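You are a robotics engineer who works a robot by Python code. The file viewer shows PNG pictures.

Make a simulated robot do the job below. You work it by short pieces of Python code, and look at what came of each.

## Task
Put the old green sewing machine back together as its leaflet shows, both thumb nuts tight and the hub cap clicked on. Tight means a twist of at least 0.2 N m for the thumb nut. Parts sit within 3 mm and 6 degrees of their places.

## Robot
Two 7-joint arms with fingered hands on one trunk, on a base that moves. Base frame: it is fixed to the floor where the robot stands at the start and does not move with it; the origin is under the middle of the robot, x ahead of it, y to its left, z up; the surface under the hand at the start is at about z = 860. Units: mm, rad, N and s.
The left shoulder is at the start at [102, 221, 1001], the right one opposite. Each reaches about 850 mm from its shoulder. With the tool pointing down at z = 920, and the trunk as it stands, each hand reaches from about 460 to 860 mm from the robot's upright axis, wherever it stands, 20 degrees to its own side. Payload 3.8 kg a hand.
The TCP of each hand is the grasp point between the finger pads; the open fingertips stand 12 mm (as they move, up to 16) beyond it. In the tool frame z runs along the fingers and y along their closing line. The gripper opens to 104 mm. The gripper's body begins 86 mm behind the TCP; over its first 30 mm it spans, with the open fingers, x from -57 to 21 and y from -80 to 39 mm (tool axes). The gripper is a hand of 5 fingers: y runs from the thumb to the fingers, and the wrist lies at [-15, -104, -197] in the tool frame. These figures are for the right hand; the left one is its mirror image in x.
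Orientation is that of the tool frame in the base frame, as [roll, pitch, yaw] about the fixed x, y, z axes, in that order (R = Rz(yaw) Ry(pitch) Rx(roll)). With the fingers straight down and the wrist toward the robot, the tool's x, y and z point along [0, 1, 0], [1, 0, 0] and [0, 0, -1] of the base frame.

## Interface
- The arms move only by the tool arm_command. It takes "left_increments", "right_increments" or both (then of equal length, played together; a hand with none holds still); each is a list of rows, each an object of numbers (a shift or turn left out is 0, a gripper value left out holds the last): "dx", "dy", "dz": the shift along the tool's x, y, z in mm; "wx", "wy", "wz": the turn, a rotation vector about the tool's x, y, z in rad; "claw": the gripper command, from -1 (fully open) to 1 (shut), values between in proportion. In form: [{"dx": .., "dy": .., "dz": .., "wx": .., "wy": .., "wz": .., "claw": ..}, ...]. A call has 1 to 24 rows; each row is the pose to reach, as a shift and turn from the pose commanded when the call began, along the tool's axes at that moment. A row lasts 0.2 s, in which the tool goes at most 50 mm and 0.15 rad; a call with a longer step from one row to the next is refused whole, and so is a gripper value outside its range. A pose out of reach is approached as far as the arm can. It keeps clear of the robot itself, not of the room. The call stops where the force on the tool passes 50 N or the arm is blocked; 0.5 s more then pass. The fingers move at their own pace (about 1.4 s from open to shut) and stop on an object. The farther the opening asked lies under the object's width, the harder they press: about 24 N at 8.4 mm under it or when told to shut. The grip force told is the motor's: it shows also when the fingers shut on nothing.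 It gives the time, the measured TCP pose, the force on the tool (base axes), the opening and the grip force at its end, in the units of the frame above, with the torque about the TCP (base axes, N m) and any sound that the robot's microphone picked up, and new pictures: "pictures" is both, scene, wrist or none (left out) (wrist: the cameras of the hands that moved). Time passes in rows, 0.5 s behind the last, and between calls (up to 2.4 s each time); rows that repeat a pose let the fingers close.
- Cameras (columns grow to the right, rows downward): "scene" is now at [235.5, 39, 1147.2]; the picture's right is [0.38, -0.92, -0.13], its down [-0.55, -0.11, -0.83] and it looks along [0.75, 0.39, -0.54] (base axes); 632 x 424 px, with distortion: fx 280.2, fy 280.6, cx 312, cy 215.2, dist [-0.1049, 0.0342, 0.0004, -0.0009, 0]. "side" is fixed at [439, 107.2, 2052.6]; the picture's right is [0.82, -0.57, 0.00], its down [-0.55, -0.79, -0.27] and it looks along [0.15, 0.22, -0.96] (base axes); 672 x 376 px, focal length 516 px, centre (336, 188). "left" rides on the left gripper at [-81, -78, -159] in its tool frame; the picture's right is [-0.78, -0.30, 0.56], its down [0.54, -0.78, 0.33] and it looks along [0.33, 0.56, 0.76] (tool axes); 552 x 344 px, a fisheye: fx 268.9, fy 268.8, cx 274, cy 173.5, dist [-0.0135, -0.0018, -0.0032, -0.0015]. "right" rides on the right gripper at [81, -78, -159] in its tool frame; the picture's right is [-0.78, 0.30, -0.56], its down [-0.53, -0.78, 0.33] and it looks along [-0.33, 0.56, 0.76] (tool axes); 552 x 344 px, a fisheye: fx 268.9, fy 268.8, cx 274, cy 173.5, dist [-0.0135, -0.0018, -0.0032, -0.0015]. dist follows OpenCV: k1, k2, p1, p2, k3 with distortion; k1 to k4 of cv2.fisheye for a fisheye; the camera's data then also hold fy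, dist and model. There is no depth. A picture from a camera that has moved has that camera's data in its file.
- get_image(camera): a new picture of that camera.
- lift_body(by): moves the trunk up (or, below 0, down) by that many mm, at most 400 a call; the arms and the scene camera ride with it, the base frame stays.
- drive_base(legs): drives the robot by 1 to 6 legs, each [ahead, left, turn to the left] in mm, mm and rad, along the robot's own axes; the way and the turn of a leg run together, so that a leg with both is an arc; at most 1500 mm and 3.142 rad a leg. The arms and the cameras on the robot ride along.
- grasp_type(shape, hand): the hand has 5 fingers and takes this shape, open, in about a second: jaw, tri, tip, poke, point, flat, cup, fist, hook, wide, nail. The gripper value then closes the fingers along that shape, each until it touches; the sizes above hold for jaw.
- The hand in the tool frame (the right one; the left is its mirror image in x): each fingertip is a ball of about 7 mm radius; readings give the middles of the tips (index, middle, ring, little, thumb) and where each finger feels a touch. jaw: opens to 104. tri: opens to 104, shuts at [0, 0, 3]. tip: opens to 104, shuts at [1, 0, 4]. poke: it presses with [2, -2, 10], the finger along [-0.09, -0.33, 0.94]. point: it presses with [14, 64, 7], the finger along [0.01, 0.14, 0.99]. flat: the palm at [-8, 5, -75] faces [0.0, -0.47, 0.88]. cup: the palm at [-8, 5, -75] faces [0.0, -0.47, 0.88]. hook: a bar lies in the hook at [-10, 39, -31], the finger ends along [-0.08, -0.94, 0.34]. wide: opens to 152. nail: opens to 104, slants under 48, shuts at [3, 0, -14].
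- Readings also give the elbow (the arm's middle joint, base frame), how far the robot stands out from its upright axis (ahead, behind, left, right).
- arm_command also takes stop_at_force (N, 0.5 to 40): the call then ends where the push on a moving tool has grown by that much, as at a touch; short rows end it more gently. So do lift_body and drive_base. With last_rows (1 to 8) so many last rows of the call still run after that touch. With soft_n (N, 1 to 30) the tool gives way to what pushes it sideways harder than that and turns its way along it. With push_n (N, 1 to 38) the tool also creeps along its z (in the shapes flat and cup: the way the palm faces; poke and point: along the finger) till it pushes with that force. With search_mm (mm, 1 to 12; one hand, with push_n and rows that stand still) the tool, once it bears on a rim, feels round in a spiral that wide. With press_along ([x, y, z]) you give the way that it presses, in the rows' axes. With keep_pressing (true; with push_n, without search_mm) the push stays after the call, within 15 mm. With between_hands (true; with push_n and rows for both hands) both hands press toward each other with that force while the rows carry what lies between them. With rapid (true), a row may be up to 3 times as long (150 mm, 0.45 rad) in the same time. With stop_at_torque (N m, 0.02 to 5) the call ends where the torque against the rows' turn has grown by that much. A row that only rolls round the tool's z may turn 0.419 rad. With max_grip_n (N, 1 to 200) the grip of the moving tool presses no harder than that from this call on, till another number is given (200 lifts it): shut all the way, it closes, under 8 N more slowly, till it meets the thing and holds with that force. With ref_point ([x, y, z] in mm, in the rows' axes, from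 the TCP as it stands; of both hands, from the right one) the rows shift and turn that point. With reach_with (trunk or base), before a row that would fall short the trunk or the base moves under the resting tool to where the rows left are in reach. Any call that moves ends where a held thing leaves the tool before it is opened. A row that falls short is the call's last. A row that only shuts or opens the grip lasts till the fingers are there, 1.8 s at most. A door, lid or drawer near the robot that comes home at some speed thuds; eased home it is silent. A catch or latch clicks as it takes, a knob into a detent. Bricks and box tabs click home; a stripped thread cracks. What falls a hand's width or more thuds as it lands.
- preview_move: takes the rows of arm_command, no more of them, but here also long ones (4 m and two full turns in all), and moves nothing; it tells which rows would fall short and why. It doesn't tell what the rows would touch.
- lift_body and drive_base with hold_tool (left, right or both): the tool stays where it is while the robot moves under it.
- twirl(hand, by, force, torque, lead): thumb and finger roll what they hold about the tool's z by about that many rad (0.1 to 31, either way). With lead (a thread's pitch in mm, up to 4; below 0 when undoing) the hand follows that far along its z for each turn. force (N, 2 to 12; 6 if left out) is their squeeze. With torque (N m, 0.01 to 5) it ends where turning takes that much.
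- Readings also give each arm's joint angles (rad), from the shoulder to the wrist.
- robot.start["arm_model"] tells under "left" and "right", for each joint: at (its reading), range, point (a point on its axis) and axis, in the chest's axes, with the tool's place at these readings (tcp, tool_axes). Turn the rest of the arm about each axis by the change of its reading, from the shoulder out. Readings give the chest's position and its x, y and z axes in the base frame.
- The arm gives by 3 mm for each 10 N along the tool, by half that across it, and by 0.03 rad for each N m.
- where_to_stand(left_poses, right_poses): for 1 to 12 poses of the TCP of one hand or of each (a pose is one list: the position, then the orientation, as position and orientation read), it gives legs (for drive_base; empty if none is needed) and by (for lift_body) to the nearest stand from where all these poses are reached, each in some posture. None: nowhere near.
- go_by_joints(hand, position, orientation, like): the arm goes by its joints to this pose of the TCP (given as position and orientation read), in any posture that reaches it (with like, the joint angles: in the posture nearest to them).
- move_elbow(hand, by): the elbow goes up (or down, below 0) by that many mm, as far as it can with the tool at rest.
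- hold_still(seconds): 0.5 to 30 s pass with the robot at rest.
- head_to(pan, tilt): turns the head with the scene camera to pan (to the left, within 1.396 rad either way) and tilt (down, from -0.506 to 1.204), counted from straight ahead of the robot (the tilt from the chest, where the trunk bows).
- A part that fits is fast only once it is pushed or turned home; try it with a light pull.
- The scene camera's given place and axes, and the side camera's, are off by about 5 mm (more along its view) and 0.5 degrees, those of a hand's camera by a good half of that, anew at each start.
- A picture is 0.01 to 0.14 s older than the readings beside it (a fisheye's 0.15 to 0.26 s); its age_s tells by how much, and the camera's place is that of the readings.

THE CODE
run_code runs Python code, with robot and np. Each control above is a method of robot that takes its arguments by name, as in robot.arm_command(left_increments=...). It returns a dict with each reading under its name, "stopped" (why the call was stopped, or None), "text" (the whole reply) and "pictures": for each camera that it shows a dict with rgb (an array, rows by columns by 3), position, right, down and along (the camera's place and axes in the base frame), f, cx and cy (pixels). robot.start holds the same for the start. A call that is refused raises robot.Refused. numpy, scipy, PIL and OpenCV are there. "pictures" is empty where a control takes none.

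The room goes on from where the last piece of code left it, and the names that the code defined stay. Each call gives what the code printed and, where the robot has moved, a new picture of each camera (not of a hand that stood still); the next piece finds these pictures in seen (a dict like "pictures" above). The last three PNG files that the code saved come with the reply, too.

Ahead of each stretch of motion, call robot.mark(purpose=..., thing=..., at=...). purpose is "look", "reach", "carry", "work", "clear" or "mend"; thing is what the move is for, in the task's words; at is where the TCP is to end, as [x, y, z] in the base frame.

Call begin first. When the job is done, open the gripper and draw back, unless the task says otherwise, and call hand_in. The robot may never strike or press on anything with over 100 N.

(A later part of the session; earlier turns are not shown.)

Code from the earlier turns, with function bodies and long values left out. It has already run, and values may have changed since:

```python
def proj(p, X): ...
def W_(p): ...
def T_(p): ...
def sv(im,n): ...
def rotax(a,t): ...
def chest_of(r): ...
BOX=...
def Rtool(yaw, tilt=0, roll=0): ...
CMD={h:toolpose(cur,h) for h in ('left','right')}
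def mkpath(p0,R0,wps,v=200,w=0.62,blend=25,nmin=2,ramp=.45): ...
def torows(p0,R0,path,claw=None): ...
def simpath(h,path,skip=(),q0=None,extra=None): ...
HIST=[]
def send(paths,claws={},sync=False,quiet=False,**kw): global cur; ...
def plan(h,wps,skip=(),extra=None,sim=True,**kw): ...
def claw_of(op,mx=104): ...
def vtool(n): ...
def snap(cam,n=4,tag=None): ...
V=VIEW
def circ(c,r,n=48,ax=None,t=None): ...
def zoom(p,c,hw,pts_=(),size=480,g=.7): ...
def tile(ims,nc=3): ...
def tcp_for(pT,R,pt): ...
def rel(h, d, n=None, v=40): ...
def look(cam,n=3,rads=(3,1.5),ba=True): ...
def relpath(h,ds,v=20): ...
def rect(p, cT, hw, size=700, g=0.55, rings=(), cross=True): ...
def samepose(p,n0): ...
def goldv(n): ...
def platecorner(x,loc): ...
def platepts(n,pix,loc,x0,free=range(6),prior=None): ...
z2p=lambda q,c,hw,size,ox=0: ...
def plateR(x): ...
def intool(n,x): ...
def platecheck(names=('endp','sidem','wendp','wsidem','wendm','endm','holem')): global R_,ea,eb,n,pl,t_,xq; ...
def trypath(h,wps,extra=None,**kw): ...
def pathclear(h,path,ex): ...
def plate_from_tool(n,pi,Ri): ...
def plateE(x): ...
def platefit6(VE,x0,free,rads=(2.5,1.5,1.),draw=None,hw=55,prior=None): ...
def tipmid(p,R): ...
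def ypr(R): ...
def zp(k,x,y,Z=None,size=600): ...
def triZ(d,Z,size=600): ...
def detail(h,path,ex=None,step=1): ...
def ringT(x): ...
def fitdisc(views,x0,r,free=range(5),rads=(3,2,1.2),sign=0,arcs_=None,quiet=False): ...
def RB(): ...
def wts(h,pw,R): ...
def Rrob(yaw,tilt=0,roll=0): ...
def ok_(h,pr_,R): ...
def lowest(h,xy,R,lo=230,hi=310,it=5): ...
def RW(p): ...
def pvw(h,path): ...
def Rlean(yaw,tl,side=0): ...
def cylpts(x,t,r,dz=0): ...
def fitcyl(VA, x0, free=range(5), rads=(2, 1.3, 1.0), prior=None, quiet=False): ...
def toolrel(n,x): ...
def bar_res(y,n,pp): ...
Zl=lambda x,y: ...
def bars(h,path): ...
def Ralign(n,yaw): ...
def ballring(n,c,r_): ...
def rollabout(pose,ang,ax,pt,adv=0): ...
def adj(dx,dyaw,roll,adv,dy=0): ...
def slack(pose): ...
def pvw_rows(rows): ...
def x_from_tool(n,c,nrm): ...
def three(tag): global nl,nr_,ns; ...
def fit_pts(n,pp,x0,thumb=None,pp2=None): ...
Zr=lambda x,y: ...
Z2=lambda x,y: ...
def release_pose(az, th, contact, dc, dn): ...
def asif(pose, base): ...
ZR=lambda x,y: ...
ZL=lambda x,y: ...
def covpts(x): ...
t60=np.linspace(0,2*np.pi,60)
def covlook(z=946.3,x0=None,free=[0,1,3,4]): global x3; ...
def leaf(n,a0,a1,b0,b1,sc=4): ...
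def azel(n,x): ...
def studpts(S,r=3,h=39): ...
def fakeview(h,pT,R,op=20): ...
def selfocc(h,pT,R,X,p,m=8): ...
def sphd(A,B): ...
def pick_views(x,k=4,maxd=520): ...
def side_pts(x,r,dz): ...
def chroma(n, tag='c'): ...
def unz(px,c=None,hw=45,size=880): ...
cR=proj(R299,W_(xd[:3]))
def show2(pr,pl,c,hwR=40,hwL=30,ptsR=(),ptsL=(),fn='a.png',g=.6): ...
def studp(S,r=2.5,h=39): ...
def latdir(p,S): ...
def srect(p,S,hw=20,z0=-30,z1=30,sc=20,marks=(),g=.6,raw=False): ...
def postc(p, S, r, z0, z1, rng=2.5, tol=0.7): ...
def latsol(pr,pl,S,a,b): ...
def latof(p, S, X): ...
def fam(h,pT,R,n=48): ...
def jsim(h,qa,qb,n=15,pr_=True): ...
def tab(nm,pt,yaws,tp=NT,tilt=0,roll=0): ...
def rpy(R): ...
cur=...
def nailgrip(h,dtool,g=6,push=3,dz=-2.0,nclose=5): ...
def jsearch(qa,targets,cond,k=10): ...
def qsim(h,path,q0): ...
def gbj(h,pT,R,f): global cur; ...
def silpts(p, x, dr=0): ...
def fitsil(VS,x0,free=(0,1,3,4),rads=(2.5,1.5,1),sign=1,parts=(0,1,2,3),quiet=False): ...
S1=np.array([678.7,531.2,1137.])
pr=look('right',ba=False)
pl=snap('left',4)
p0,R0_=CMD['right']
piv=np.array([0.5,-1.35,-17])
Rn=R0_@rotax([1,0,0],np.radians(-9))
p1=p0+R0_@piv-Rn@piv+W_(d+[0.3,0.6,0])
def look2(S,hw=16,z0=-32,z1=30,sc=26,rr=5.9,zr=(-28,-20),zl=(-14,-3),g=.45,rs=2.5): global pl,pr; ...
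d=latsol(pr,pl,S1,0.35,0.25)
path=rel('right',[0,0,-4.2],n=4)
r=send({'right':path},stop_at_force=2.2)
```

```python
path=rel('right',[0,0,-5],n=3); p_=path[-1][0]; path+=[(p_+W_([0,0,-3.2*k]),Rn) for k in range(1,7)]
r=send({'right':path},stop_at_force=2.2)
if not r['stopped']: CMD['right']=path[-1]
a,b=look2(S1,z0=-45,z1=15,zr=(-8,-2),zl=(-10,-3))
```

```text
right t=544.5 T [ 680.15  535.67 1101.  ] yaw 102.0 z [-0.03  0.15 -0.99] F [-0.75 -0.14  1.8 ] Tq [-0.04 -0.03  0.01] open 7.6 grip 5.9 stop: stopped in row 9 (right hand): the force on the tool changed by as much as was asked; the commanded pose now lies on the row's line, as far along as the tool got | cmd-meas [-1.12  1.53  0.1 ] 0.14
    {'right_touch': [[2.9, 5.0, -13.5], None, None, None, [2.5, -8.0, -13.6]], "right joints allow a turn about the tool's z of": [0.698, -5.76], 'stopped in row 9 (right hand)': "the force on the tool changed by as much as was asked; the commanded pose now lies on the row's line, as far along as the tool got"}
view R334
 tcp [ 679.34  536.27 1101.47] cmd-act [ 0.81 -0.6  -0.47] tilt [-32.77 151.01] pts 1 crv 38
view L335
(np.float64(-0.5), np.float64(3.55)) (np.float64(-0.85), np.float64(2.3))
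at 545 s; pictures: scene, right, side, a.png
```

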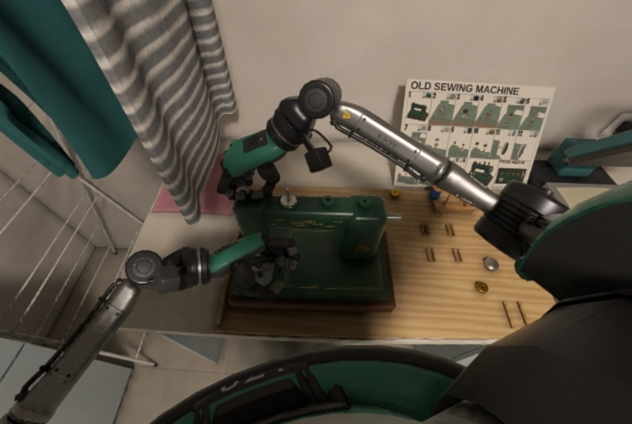

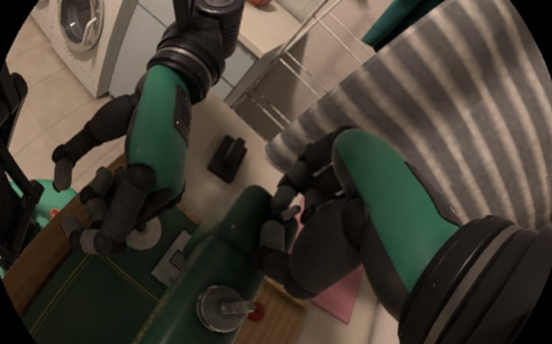

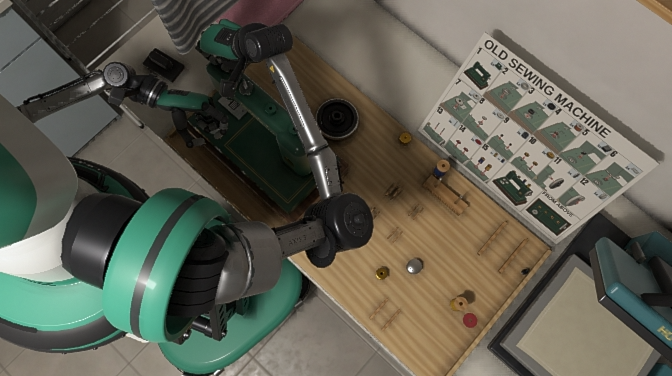

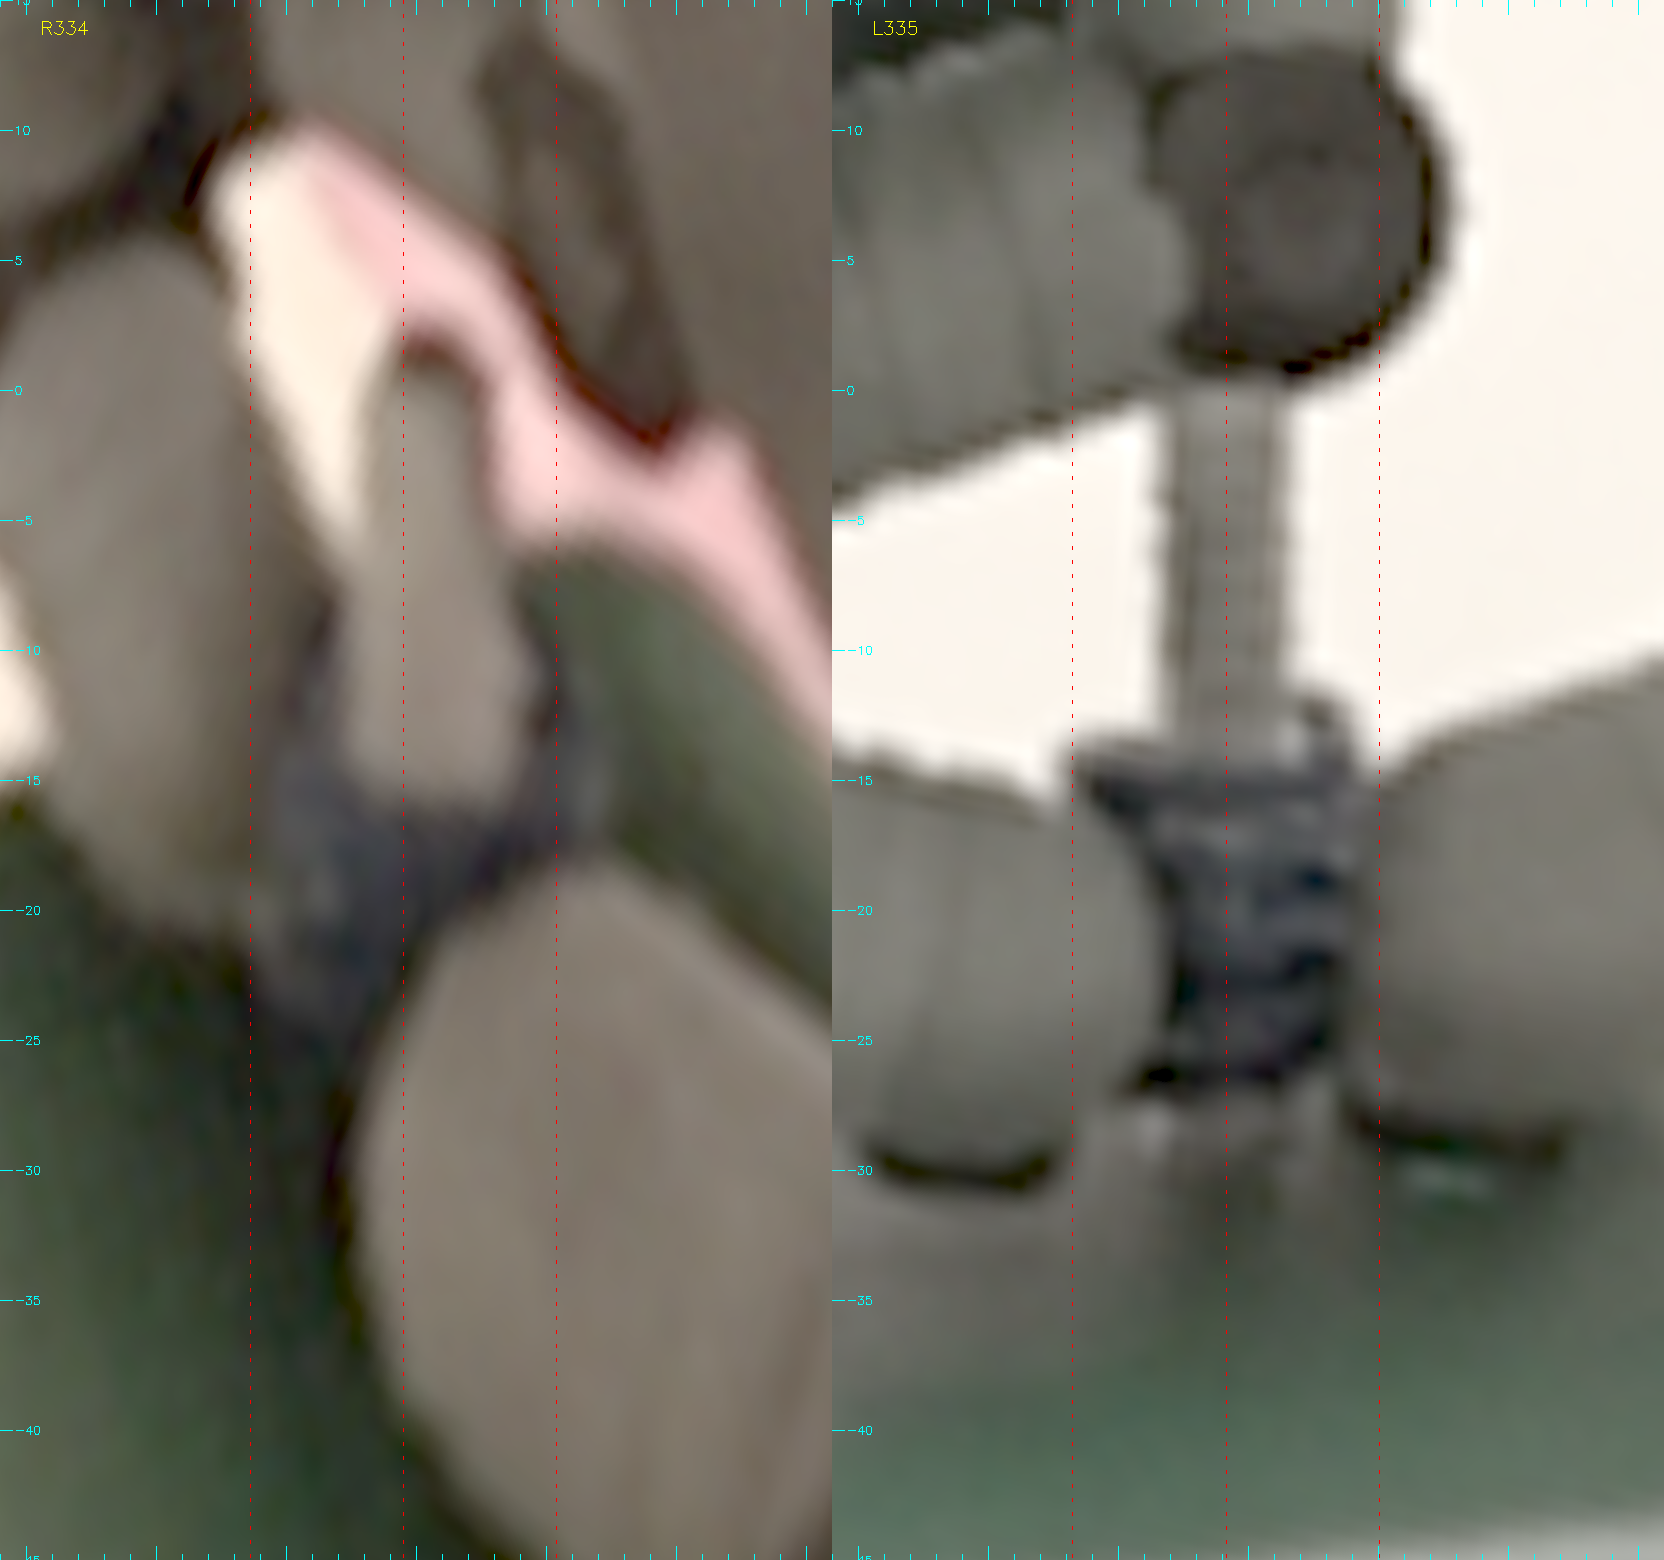

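```python
SP2=np.array([837,-220,873.])
sel=pick_views(SP2+[0,0,6],6,1500); print(sel)
ims=[zoom(V[m],proj(V[m],W_(SP2+[0,0,6])),55*V[m]['f']/a_[0],[circ(W_(SP2),6,t=t60[::4]),np.array([W_([u_,-227,883]) for u_ in range(790,900,10)]),np.array([W_([u_,-268,925]) for u_ in range(790,900,10)])],size=590,g=.55) for m,a_ in sel]
sv(tile(ims,3),'a.png')
```

```text
[('L193', (525, 139, 19)), ('S0', (680, 161, 23)), ('D23', (1258, 149, 69)), ('R3', (733, 152, 48)), ('S202', (930, 129, 37)), ('L317', (918, 113, 19))]
at 545 s; pictures: a.png
```

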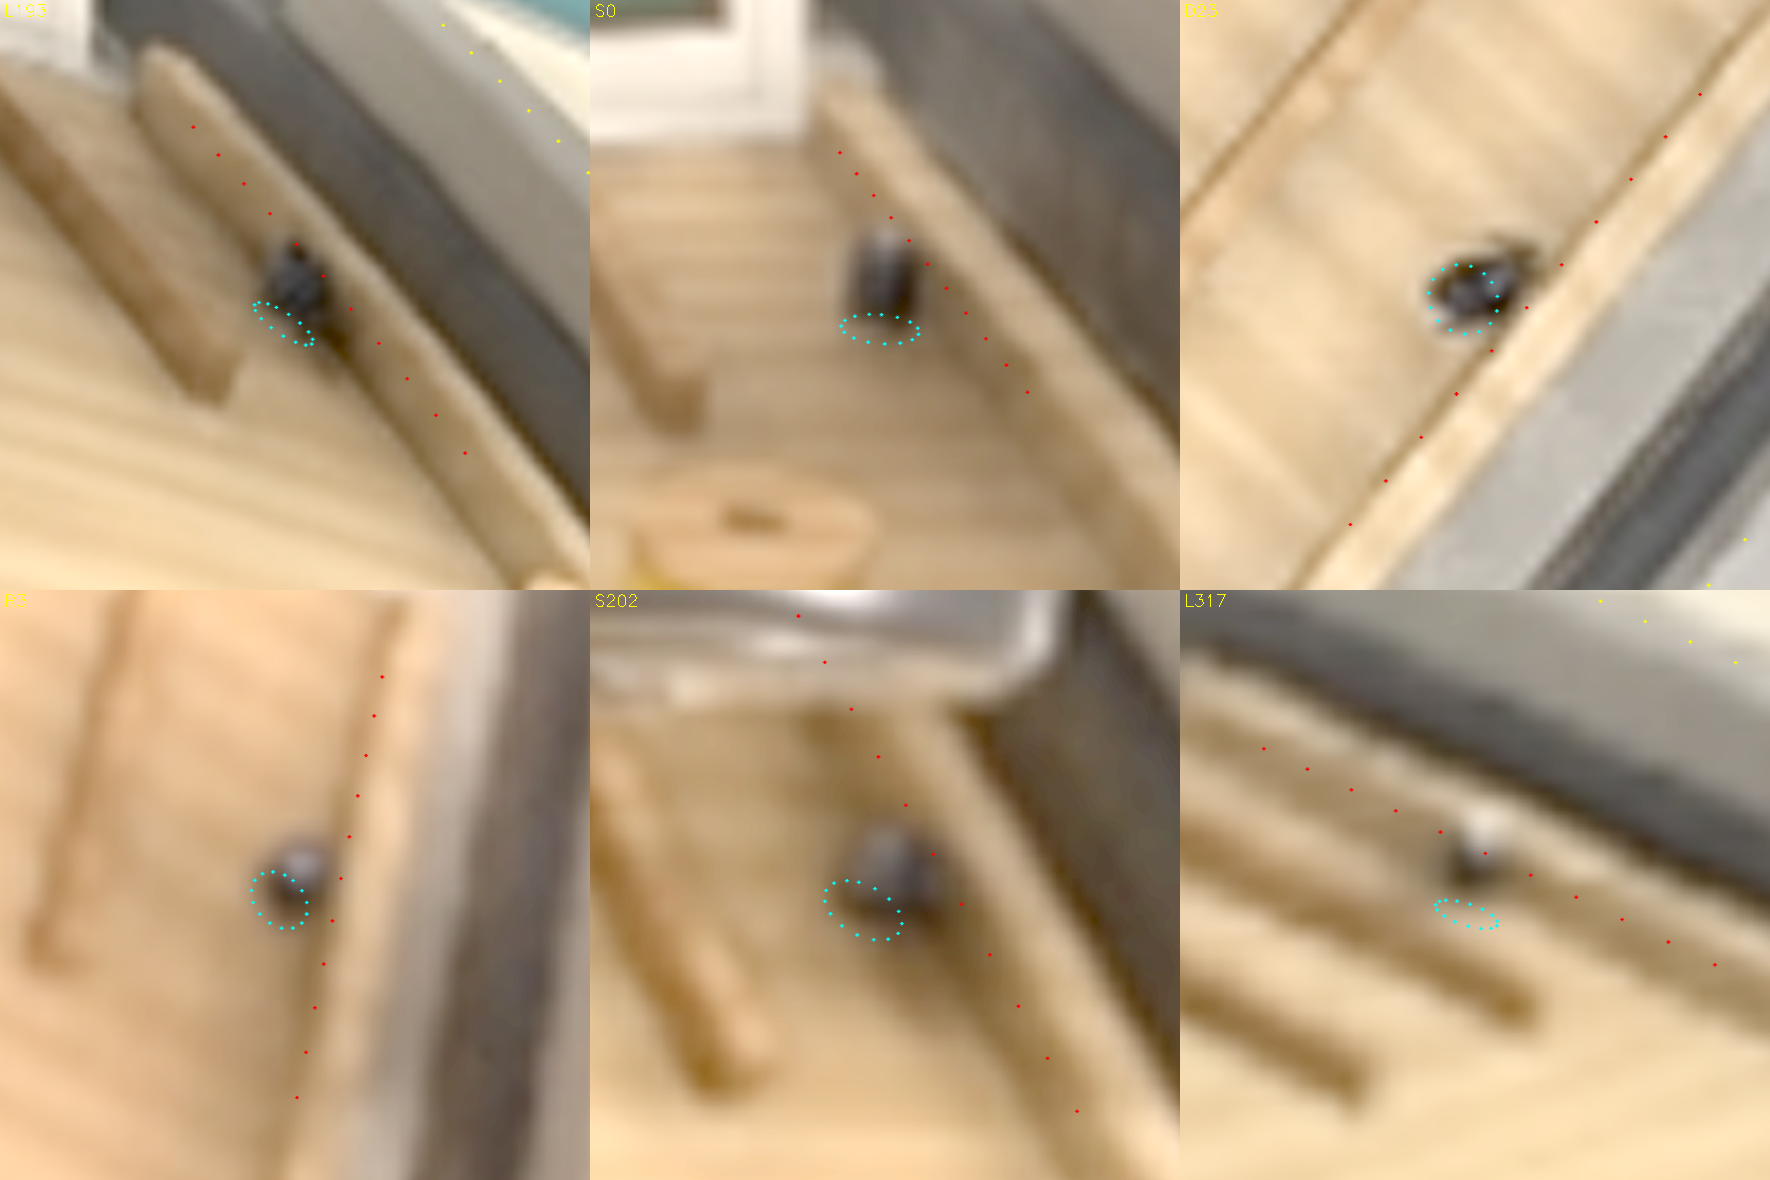

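```python
ch=chest_of(cur); SP2=np.array([839,-221,873.])
BOX['railR']=([497,-240,870],[920,-230.5,884])
TPb=np.array([0.3,0,3.6])
for tl in (-20,-25,-30,-35):
    print('tilt',tl); tab('spring2',SP2+[0,0,8],(-5,5),tp=TPb,tilt=tl); tab('stud2',[678.8,461.5,1135],(60,80,102),tp=TPb,tilt=tl)
```

```text
tilt -20
spring2 -5 hand (22.4, 'platen')  + n12 m0.40 [-0.   0.8  0.6  0.8 -2.5  0.6  2.6] - n27 m0.76 [-0.1  0.8  0.4  0.8  0.8 -0.6 -0.5]
spring2 5 hand (21.9, 'railR')  + n20 m0.69 [-0.1  0.9  0.4  0.7 -2.   0.5  2.3] - n26 m0.69 [-0.1  0.9  0.4  0.7  1.1 -0.5 -0.9]
stud2 60 hand (52.2, 'head')  + n8 m0.12 [ 2.3  0.7 -2.4  2.4 -2.3  0.9 -1.9] - n14 m0.12 [ 0.1 -0.1 -0.4  2.4 -0.1 -1.7 -0.5]
stud2 80 hand (52.0, 'boss1')  + n6 m0.13 [ 2.2  0.9 -2.4  2.4 -2.3  0.7 -2.4] - n13 m0.13 [ 0.1 -0.1 -0.2  2.4  0.2 -1.8 -0.8]
stud2 102 hand (50.2, 'boss1')  + n9 m0.22 [ 1.   1.1 -1.1  2.3 -1.9  0.9  2.8] - n11 m0.22 [ 2.1  1.  -2.3  2.3  1.3 -0.5 -0.2]
tilt -25
spring2 -5 hand (26.0, 'railR')  + n12 m0.50 [ 0.1  1.3 -0.8  0.9 -2.4  0.2 -2.5] - n27 m0.82 [-0.1  0.8  0.5  0.9  0.6 -0.5 -0.3]
spring2 5 hand (22.6, 'railR')  + n18 m0.79 [ 0.6  1.4 -1.7  0.8  1.5  0.1  0.1] - n25 m0.79 [-0.1  0.8  0.5  0.8  0.9 -0.5 -0.7]
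stud2 60 hand (50.3, 'head')  + n0 m0.11 [ 2.2  0.6 -2.4  2.4 -2.4  1.  -1.9] - n0 m0.11 [ 0.  -0.1 -0.4  2.4 -0.3 -1.7 -0.6]
stud2 80 hand (50.3, 'head')  + n0 m0.09 [ 2.2  0.8 -2.4  2.4 -2.4  0.8 -2.3] - n0 m0.09 [ 0.  -0.1 -0.3  2.4  0.1 -1.7 -0.9]
stud2 102 hand (49.0, 'boss1')  + n9 m0.16 [ 0.1 -0.  -0.1  2.4 -2.6  1.8  2. ] - n12 m0.16 [ 0.1 -0.  -0.1  2.4  0.5 -1.8 -1.2]
tilt -30
spring2 -5 hand (26.9, 'railR')  + n8 m0.22 [-0.2  1.2 -0.3  0.9 -2.6  0.4 -2.6] - n27 m0.87 [-0.1  0.8  0.5  0.9  0.4 -0.5 -0.2]
spring2 5 hand (23.2, 'railR')  + n11 m0.40 [-0.1  0.8  0.5  0.9 -2.5  0.5  2.5] - n27 m0.86 [-0.1  0.8  0.5  0.9  0.7 -0.5 -0.6]
stud2 60 hand (48.2, 'head')  + n0 m0.11 [ 2.3  0.5 -2.4  2.4 -2.4  1.  -1.7] - n0 m0.11 [-0.  -0.1 -0.5  2.4 -0.4 -1.6 -0.6]
stud2 80 hand (48.2, 'head')  + n0 m0.06 [ 2.3  0.7 -2.5  2.5 -2.6  0.8 -2.1] - n0 m0.06 [-0.  -0.1 -0.3  2.5  0.  -1.6 -0.9]
stud2 102 hand (47.7, 'boss1')  + n0 m0.11 [ 0.  -0.  -0.1  2.4 -2.7  1.7  1.9] - n0 m0.11 [ 0.  -0.  -0.1  2.4  0.5 -1.7 -1.2]
tilt -35
spring2 -5 hand (27.8, 'railR')  + n0 m0.02 [1.1 0.5 2.3 0.9 2.8 0.4 0.8] - n27 m0.90 [-0.1  0.7  0.4  0.9  0.2 -0.5 -0.1]
spring2 5 hand (23.8, 'railR')  + n4 m0.19 [-0.2  0.7  0.5  0.9 -2.7  0.4  2.7] - n27 m0.90 [-0.2  0.7  0.5  0.9  0.5 -0.4 -0.5]
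stud2 60 hand (45.9, 'head')  + n0 m0.10 [-0.1 -0.1 -0.5  2.4  2.7  1.6  2.5] - n0 m0.10 [-0.1 -0.1 -0.5  2.4 -0.5 -1.6 -0.6]
stud2 80 hand (45.9, 'head')  + n0 m0.04 [ 2.2  0.7 -2.5  2.5 -2.7  0.9 -2.1] - n0 m0.04 [-0.1 -0.1 -0.4  2.5 -0.  -1.5 -0.9]
stud2 102 hand (46.2, 'boss1')  + n0 m0.07 [-0.  -0.  -0.1  2.4 -2.7  1.6  1.9] - n0 m0.07 [-0.  -0.  -0.1  2.4  0.4 -1.6 -1.3]
at 545 s; pictures: none, as the robot has not moved
```

```python
R2=Rtool(0,-18); pg=tcp_for(SP2+[0,0,8.5],R2,TPb); pH=pg+[-12,25,85]; print(pg,pH)
p0=T_(CMD['right'][0]); CMD['right']=(CMD['right'][0],Rn)
base=[(p0+[0,-1,52],Rn),([700,440,1172],Rtool(100,0,-3))]
for via,Rv in (([745,230,1160],Rtool(80,-6)),([760,120,1100],Rtool(60,-10)),([770,40,1060],Rtool(40,-12)),([790,-60,1030],Rtool(25,-15))):
    W=base+([([745,230,1160],Rtool(80,-6))] if via[1]<200 else [])+[(via,Rv)]
    path=mkpath(*CMD['right'],[(W_(a),b) for a,b in W],v=200); Q,ok,m,ca,st=qsim('right',path,cur['right_joint angles']); print(via,ok,round(m,2),Q[-1].round(2))
    for a in jsearch(Q[-1],[(pH,R2)],lambda f:f[1]<1.2 and f[5]<0 and -.8<f[2]<1.2)[:3]: print('    ',a[0],a[3:])
W=base+[([745,230,1160],Rtool(80,-6)),([790,-60,1030],Rtool(25,-15)),(pH,R2),(pg,R2)]
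path=mkpath(*CMD['right'],[(W_(a),b) for a,b in W],v=200); Q,ok,m,ca,st=qsim('right',path,cur['right_joint angles']); print(ok,m,st,Q[::3].round(2))
```

```text
[ 839.   -220.17  885.02] [ 827.   -195.17  970.02]
[745, 230, 1160] True 0.36 [-0.45  1.16  0.58  2.13 -1.5   1.28  2.42]
     204 (array([-0.84,  1.18,  0.54,  1.25,  1.1 , -0.5 , -0.04]), np.float64(970.0), (36.0, 'lid'), (102.4, 'lid'), 242)
     225 (array([-0.71,  1.09,  0.56,  1.25,  1.04, -0.58, -0.13]), np.float64(970.0), (36.0, 'lid'), (104.3, 'lid'), 243)
     246 (array([-0.6 ,  1.  ,  0.6 ,  1.25,  0.96, -0.66, -0.22]), np.float64(970.0), (35.0, 'lid'), (106.3, 'lid'), 243)
[760, 120, 1100] True 0.36 [-0.62  0.82  0.79  2.09 -1.78  1.27  2.37]
     174 (array([-0.84,  1.18,  0.54,  1.25,  1.1 , -0.5 , -0.04]), np.float64(970.0), (36.0, 'lid'), (102.4, 'lid'), 315)
     192 (array([-0.71,  1.09,  0.56,  1.25,  1.04, -0.58, -0.13]), np.float64(970.0), (33.9, 'lid'), (104.3, 'lid'), 319)
     211 (array([-0.6 ,  1.  ,  0.6 ,  1.25,  0.96, -0.66, -0.22]), np.float64(970.0), (29.6, 'lid'), (106.3, 'lid'), 322)
[770, 40, 1060] True 0.36 [-0.69  0.71  0.84  2.01 -1.98  1.13  2.5 ]
     156 (array([-0.84,  1.18,  0.54,  1.25,  1.1 , -0.5 , -0.04]), np.float64(970.0), (34.2, 'lid'), (102.4, 'lid'), 370)
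     172 (array([-0.71,  1.09,  0.56,  1.25,  1.04, -0.58, -0.13]), np.float64(970.0), (30.6, 'lid'), (104.3, 'lid'), 370)
     189 (array([-0.6 ,  1.  ,  0.6 ,  1.25,  0.96, -0.66, -0.22]), np.float64(970.0), (26.8, 'lid'), (106.3, 'lid'), 370)
[790, -60, 1030] True 0.36 [-0.62  0.68  0.86  1.78 -2.11  1.04  2.52]
     151 (array([-0.84,  1.18,  0.54,  1.25,  1.1 , -0.5 , -0.04]), np.float64(970.0), (28.9, 'lid'), (102.4, 'lid'), 420)
     164 (array([-0.71,  1.09,  0.56,  1.25,  1.04, -0.58, -0.13]), np.float64(970.0), (25.8, 'lid'), (104.3, 'lid'), 420)
     176 (array([-0.6 ,  1.  ,  0.6 ,  1.25,  0.96, -0.66, -0.22]), np.float64(970.0), (18.8, 'lid'), (106.3, 'lid'), 420)
True 0.31686673281425026 0.42157410724565847 [[ 0.62  0.61 -0.68  1.9  -1.81  1.25  2.57]
 [ 0.66  0.75 -0.57  2.   -1.69  1.39  2.63]
 [ 0.4   1.11 -0.29  2.12 -1.54  1.32  2.58]
 [-0.37  1.19  0.49  2.14 -1.5   1.27  2.44]
 [-0.58  0.89  0.77  2.11 -1.74  1.32  2.42]
 [-0.65  0.74  0.86  1.98 -1.94  1.2   2.44]
 [-0.6   0.69  0.86  1.75 -2.13  1.03  2.53]
 [-0.41  0.78  0.76  1.35 -2.32  0.87  2.69]
 [-0.09  0.83  0.53  0.8  -2.22  0.61  2.44]]
at 545 s; pictures: none, as the robot has not moved
```

```python
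R2=Rtool(0,-18,-3); BP=np.array([2.0,-0.8,-14.3])   # ball pinch point in the camera's tool frame
pg=tcp_for(SP2+[0,0,8.8],R2,BP); pH=pg+[-4,14,45]
W=[(p0+[0,-0.5,48],Rn),([700,440,1172],Rtool(100,0,-3)),([745,230,1160],Rtool(80,-6,-3)),([795,-70,1020],Rtool(22,-15,-3)),(pg+[-14,40,85],Rtool(4,-18,-3)),(pH,R2)]
path=mkpath(*CMD['right'],[(W_(a),b) for a,b in W],v=210,blend=20,ramp=.5); detail('right',path,step=2); print(len(path))
print(robot.preview_move(right_increments=torows(*CMD['right'],path[::2]+[path[-1]]))['text'].split('\n')[0])
robot.mark(purpose='clear',thing='black spring (left stud)',at=list(W_(p0+[0,0,48])))
r=send({'right':[CMD['right']]*3},{'right':claw_of(24)})
pl=snap('left',3); samepose(pl,'L302'); sv(srect(pl,S1,24,-42,6,14),'a.png')
```

```text
0 [ 680.  536. 1109.] (5.6, 'stud1', 17)  (96.8, 'boss2') [ 0.62  0.61 -0.68  1.9  -1.81  1.25  2.57] m0.43 dsw 407 
2 [ 685.  511. 1155.] (36.0, 'stud2', 24)  (132.5, 'pillar') [ 0.68  0.67 -0.62  1.96 -1.75  1.35  2.64] m0.37 dsw 395 
4 [ 702.  432. 1171.] (62.0, 'stud2', 15)  (185.7, 'pillar') [ 0.62  0.87 -0.49  2.04 -1.63  1.42  2.61] m0.39 dsw 386 
6 [ 719.  350. 1167.] (78.3, 'boss2', 24)  (230.5, 'boss2') [ 0.31  1.17 -0.22  2.13 -1.5   1.26  2.54] m0.38 dsw 379 
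8 [ 737.  269. 1162.] (87.2, 'boss2', 15)  (261.5, 'pillar') [-0.42  1.27  0.48  2.15 -1.41  1.16  2.42] m0.37 dsw 389 
10 [ 751.  192. 1142.] (94.0, 'pillar', 15)  (280.9, 'shaft') [-0.56  1.01  0.71  2.13 -1.57  1.28  2.38] m0.39 dsw 403 
12 [ 763.  120. 1109.] (136.6, 'shaft', 15)  (265.8, 'lid') [-0.65  0.85  0.82  2.08 -1.73  1.24  2.38] m0.43 dsw 420 
14 [ 775.   48. 1075.] (162.7, 'pinA', 15)  (226.9, 'lid') [-0.69  0.75  0.86  1.99 -1.86  1.14  2.4 ] m0.46 dsw 447 
16 [ 787.  -24. 1041.] (123.3, 'pinB', 15)  (193.2, 'lid') [-0.68  0.7   0.87  1.85 -1.99  1.02  2.46] m0.48 dsw 480 
18 [ 802.  -96. 1005.] (100.6, 'pinB', 15)  (161.6, 'lid') [-0.6   0.7   0.83  1.65 -2.12  0.9   2.53] m0.47 dsw 525 
20 [ 821. -167.  965.] (65.6, 'lid', 13)  (131.7, 'lid') [-0.46  0.76  0.74  1.34 -2.21  0.77  2.57] m0.43 dsw 582 
22 [ 835. -209.  921.] (47.8, 'lid', 13)  (121.0, 'lid') [-0.26  0.81  0.61  1.01 -2.21  0.63  2.52] m0.48 dsw 630 
24
every row is in reach
right t=546.4 T [ 678.26  536.41 1103.3 ] yaw 102.0 z [-0.03  0.15 -0.99] F [-0.88  0.2   3.  ] Tq [-0.08 -0.03 -0.01] open 26.9 grip 0.0 stop: None | cmd-meas [ 1.88 -0.74 -2.3 ] 0.18
    {'left_mean force': [0.19, 0.06, -0.04], 'right_mean force': [-0.43, 0.56, 2.49], 'right_touch': [None, None, None, None, [-1.8, -23.6, -8.1]], "right joints allow a turn about the tool's z of": [0.698, -5.76]}
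view L336
at 546 s; pictures: scene, right, side, a.png
```

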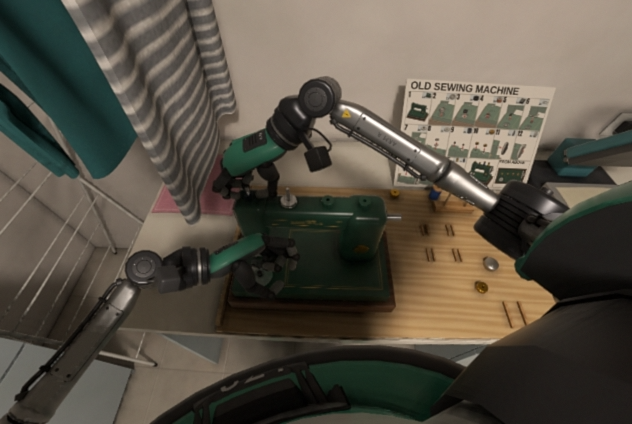

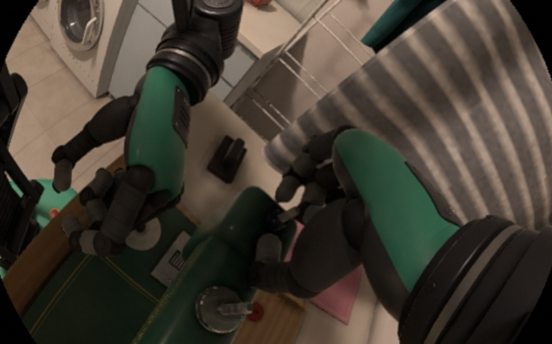

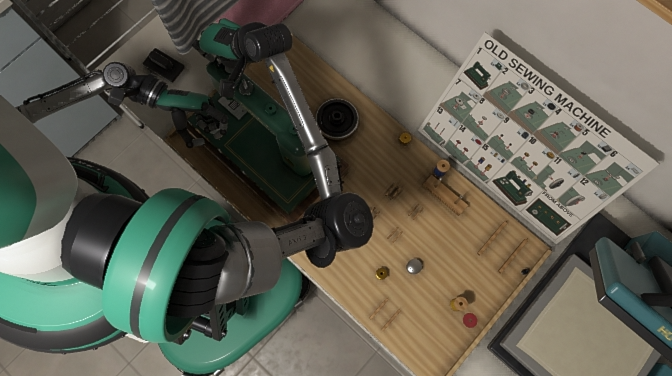

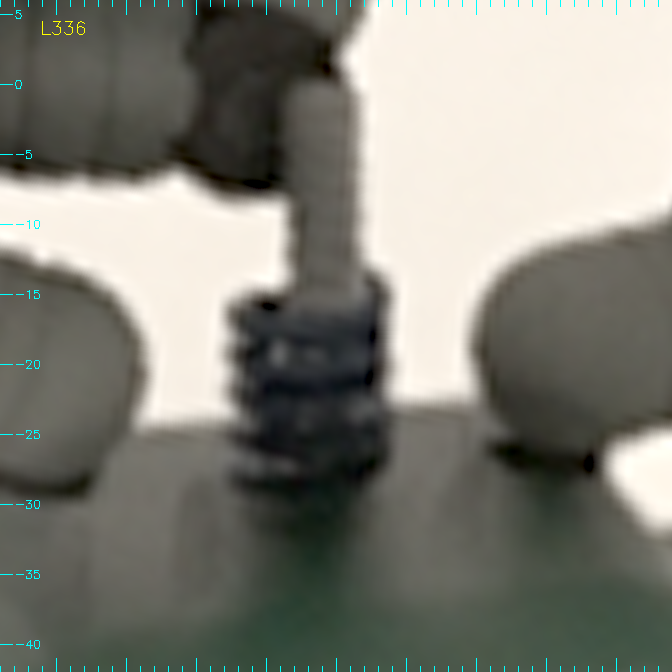

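```python
robot.mark(purpose='reach',thing='black spring (second)',at=list(W_(pg)))
r=send({'right':path}); print(r['right_joint angles'])
pr=look('right',n=5); n=pr['name']
xsp=fitsil([n],[839,-221,873,12,5.6],free=(0,1,3),rads=(4,2.5,1.5,1))
sv(np.hstack([zoom(V[n],proj(V[n],W_(SP2+[0,0,6])),45,[np.vstack(silpts(V[n],xsp)),np.array([W_([u_,-230.5,873]) for u_ in range(790,900,5)]),np.array([W_([u_,-230.5,884]) for u_ in range(790,900,5)])],size=880,g=.5),rect(V[n],[839,-221,873],40,size=880,rings=[(6,xsp[0]-839,xsp[1]+221)])]),'a.png')
```

```text
right t=551.8 T [ 834.47 -212.44  916.1 ] yaw 1.0 z [ 0.05 -0.31 -0.95] F [-0.44  0.31  0.1 ] Tq [-0.02  0.04  0.  ] open 24.6 grip 0.1 stop: None | cmd-meas [ 2.08 -0.86 -2.22] 0.16
    {"right joints allow a turn about the tool's z of": [0.349, -0.524]}
[-0.18, 0.763, 0.672, 0.972, -2.276, 0.658, 2.449]
view R337
 tcp [ 834.47 -212.63  915.98] cmd-act [ 2.08 -0.67 -2.11] tilt [  52.41 -309.91] pts 2 crv 0
[ 838.16 -221.4   873.     10.63    5.6 ] n 60 med 0.25
at 552 s; pictures: scene, right, side, a.png
```

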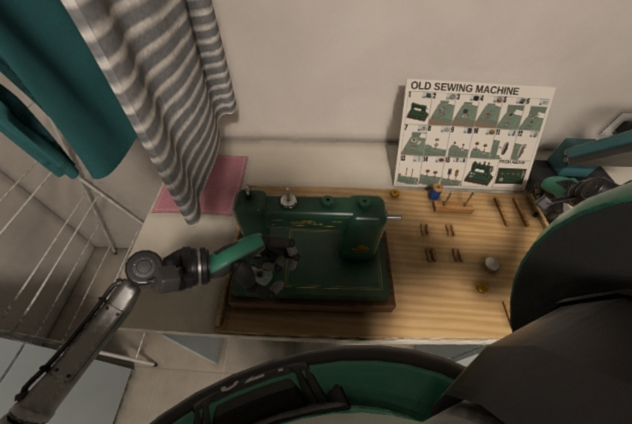

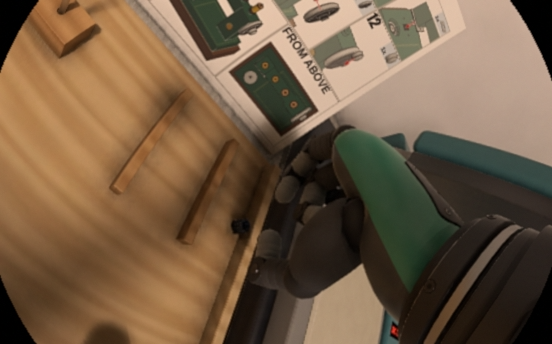

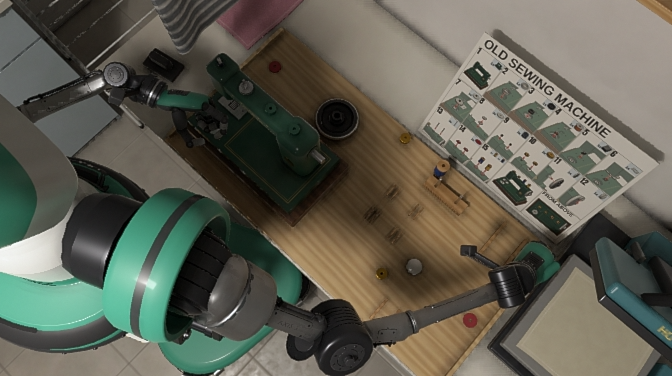

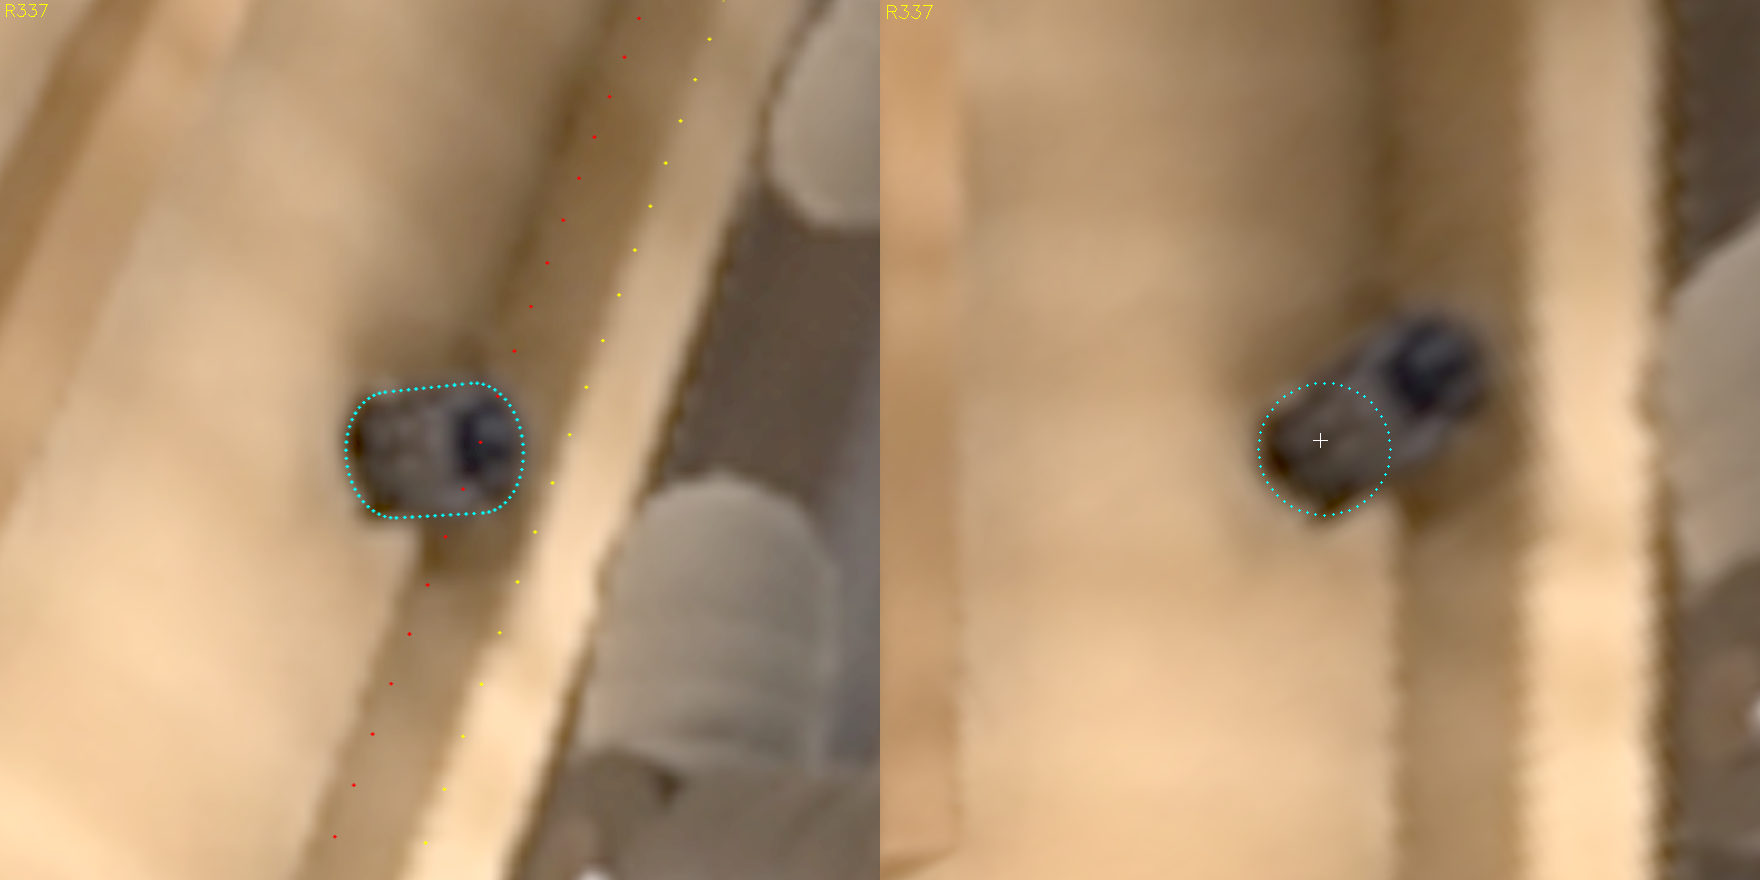

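```python
SP2=np.array([838.2,-221.4,873.]); BOX['railR']=([497,-240,870],[920,-227.8,886.3]); BPo=np.array([1.0,0.3,-14.0]); R2=Rtool(-2,-18,-3)
e=np.array([1.8,-0.5,-1.8]); pg=tcp_for(SP2+[0,4.0,11.5],R2,BPo)+e
path=plan('right',[(pg+[0,0.5,18],R2),(pg,R2)],v=40,skip=('table','railR'),blend=6,ramp=.4)
r=send({'right':path},stop_at_force=3)
pr=look('right',ba=False,n=4); n=pr['name']
def vtips(n,h='right'):
    t_,R_=vtool(n); o=np.array([-1.5,1.0,0]) if h=='right' else np.zeros(3)
    return np.array([T_(t_+R_@(np.array(V[n]['rd'][h+'_fingertips'][i])+o)) for i in (0,4)])
xsp=fitsil([n],[838.2,-221.4,873,11,5.6],free=(0,1,3),rads=(3,2,1.5,1)); tp=vtips(n); print(tp,tp.mean(0))
sv(np.hstack([zoom(V[n],cR,50,pp,size=880,g=.5) for pp in ([np.vstack(silpts(V[n],xsp)),np.array([W_([u_,-227.8,873]) for u_ in range(790,900,5)]),np.array([W_([u_,-227.8,886.3]) for u_ in range(790,900,5)]),np.array([W_(q) for q in tp])],[])]),'a.png')
```

```text
sim right rows 8 ik True hand (12.7, 'platen', 20, 7) arm (112.8, 'yspool', 11, 7) jmargin 0.57 elbow [ 489.   14. 1184.] q [ 0.03  0.78  0.58  0.64 -2.19  0.52  2.24]
 preview: every row is in reach
right t=554.3 T [ 839.08 -222.82  870.4 ] yaw -0.9 z [ 0.04 -0.31 -0.95] F [-0.41 -0.01 -0.3 ] Tq [ 0.02 -0.    0.04] open 24.6 grip 0.0 stop: None | cmd-meas [ 1.17 -0.37 -0.7 ] 0.15
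    {"right joints allow a turn about the tool's z of": [0.0, -0.175]}
view R338
 tcp [ 839.43 -221.87  869.63] cmd-act [ 0.81 -1.32  0.06] tilt [  42.14 -310.38] pts 1 crv 0
[ 838.22 -220.77  873.     10.91    5.6 ] n 58 med 0.23
[[ 858.65 -216.09  883.87]
 [ 819.73 -214.88  881.64]] [ 839.19 -215.49  882.75]
at 554 s; pictures: scene, right, side, a.png
```

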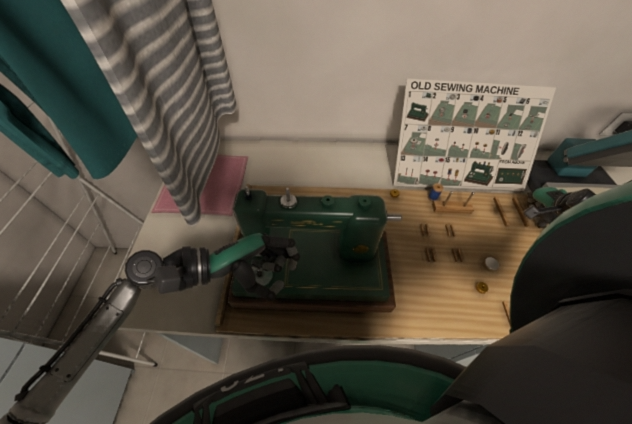

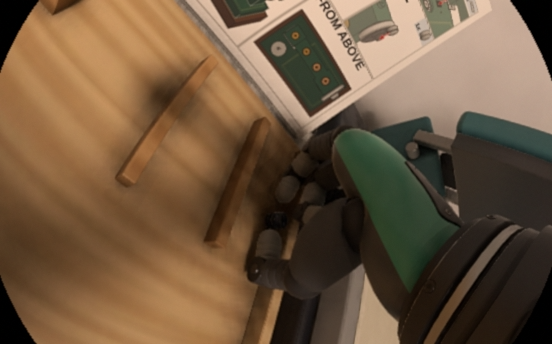

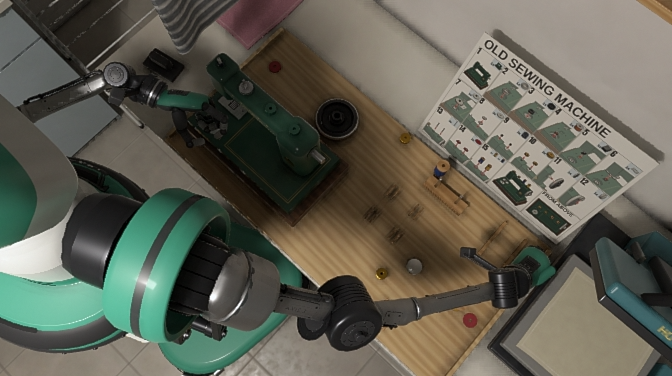

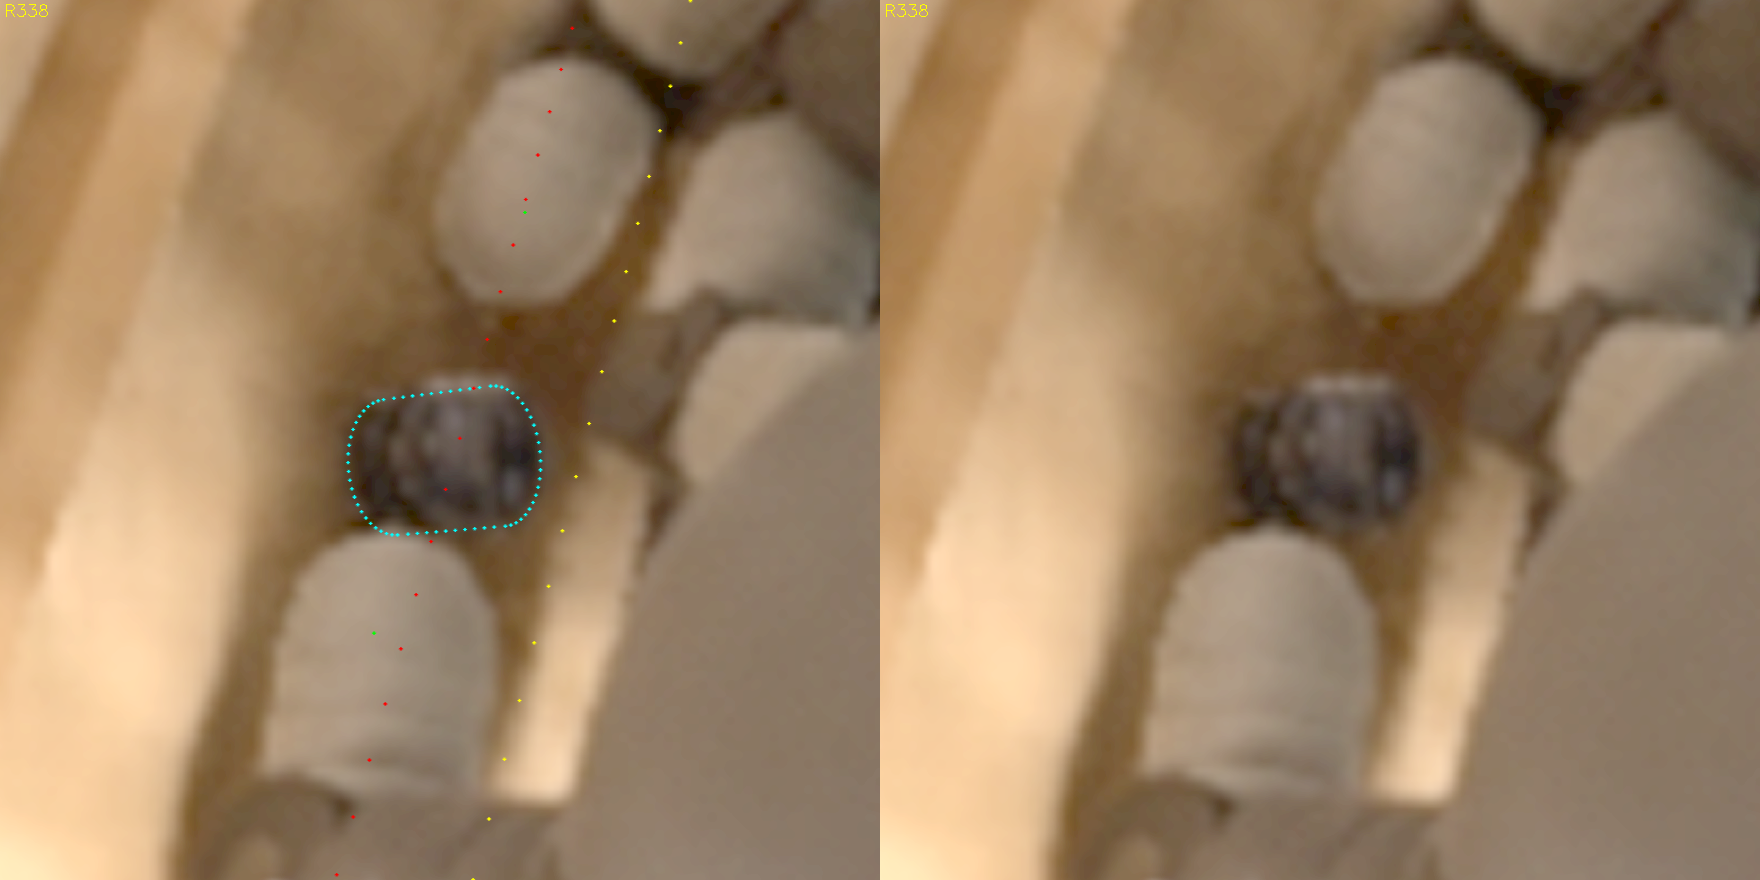

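```python
path=rel('right',[-0.9,-4.8,0],n=5)
r=send({'right':path},stop_at_force=2.5)
if not r['stopped']: CMD['right']=path[-1]
else: CMD['right']=(CMD['right'][0]+W_([1.1,-0.4,-0.7]),R2)
pr=look('right',ba=False,n=4); n=pr['name']
xsp=fitsil([n],[838.2,-221.0,873,11,5.6],free=(0,1,3),rads=(3,2,1.5,1)); tp=vtips(n); print(tp,tp.mean(0))
sv(np.hstack([zoom(V[n],cR,50,pp,size=880,g=.5) for pp in ([np.vstack(silpts(V[n],xsp)),np.array([W_([u_,-227.8,873]) for u_ in range(790,900,5)]),np.array([W_([u_,-227.8,886.3]) for u_ in range(790,900,5)]),np.array([W_(q) for q in tp])],[])]),'a.png')
```

```text
right t=555.5 T [ 838.16 -225.07  870.2 ] yaw -0.9 z [ 0.04 -0.31 -0.95] F [-0.41  2.25 -0.6 ] Tq [-0.02  0.01 -0.01] open 25.0 grip 0.1 stop: None | cmd-meas [ 1.19 -2.92 -0.5 ] 0.15
    {'right_touch': [[-5.6, 35.0, -16.3], None, None, None, [-8.0, -41.3, -17.1]], "right joints allow a turn about the tool's z of": [0.0, -0.175]}
view R339
 tcp [ 838.78 -225.07  869.75] cmd-act [ 0.57 -2.92 -0.05] tilt [  41.6  -310.89] pts 1 crv 0
[ 838.54 -221.04  873.     10.64    5.6 ] n 56 med 0.26
[[ 858.   -219.28  883.97]
 [ 819.08 -218.08  881.76]] [ 838.54 -218.68  882.87]
at 556 s; pictures: scene, right, side, a.png
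```

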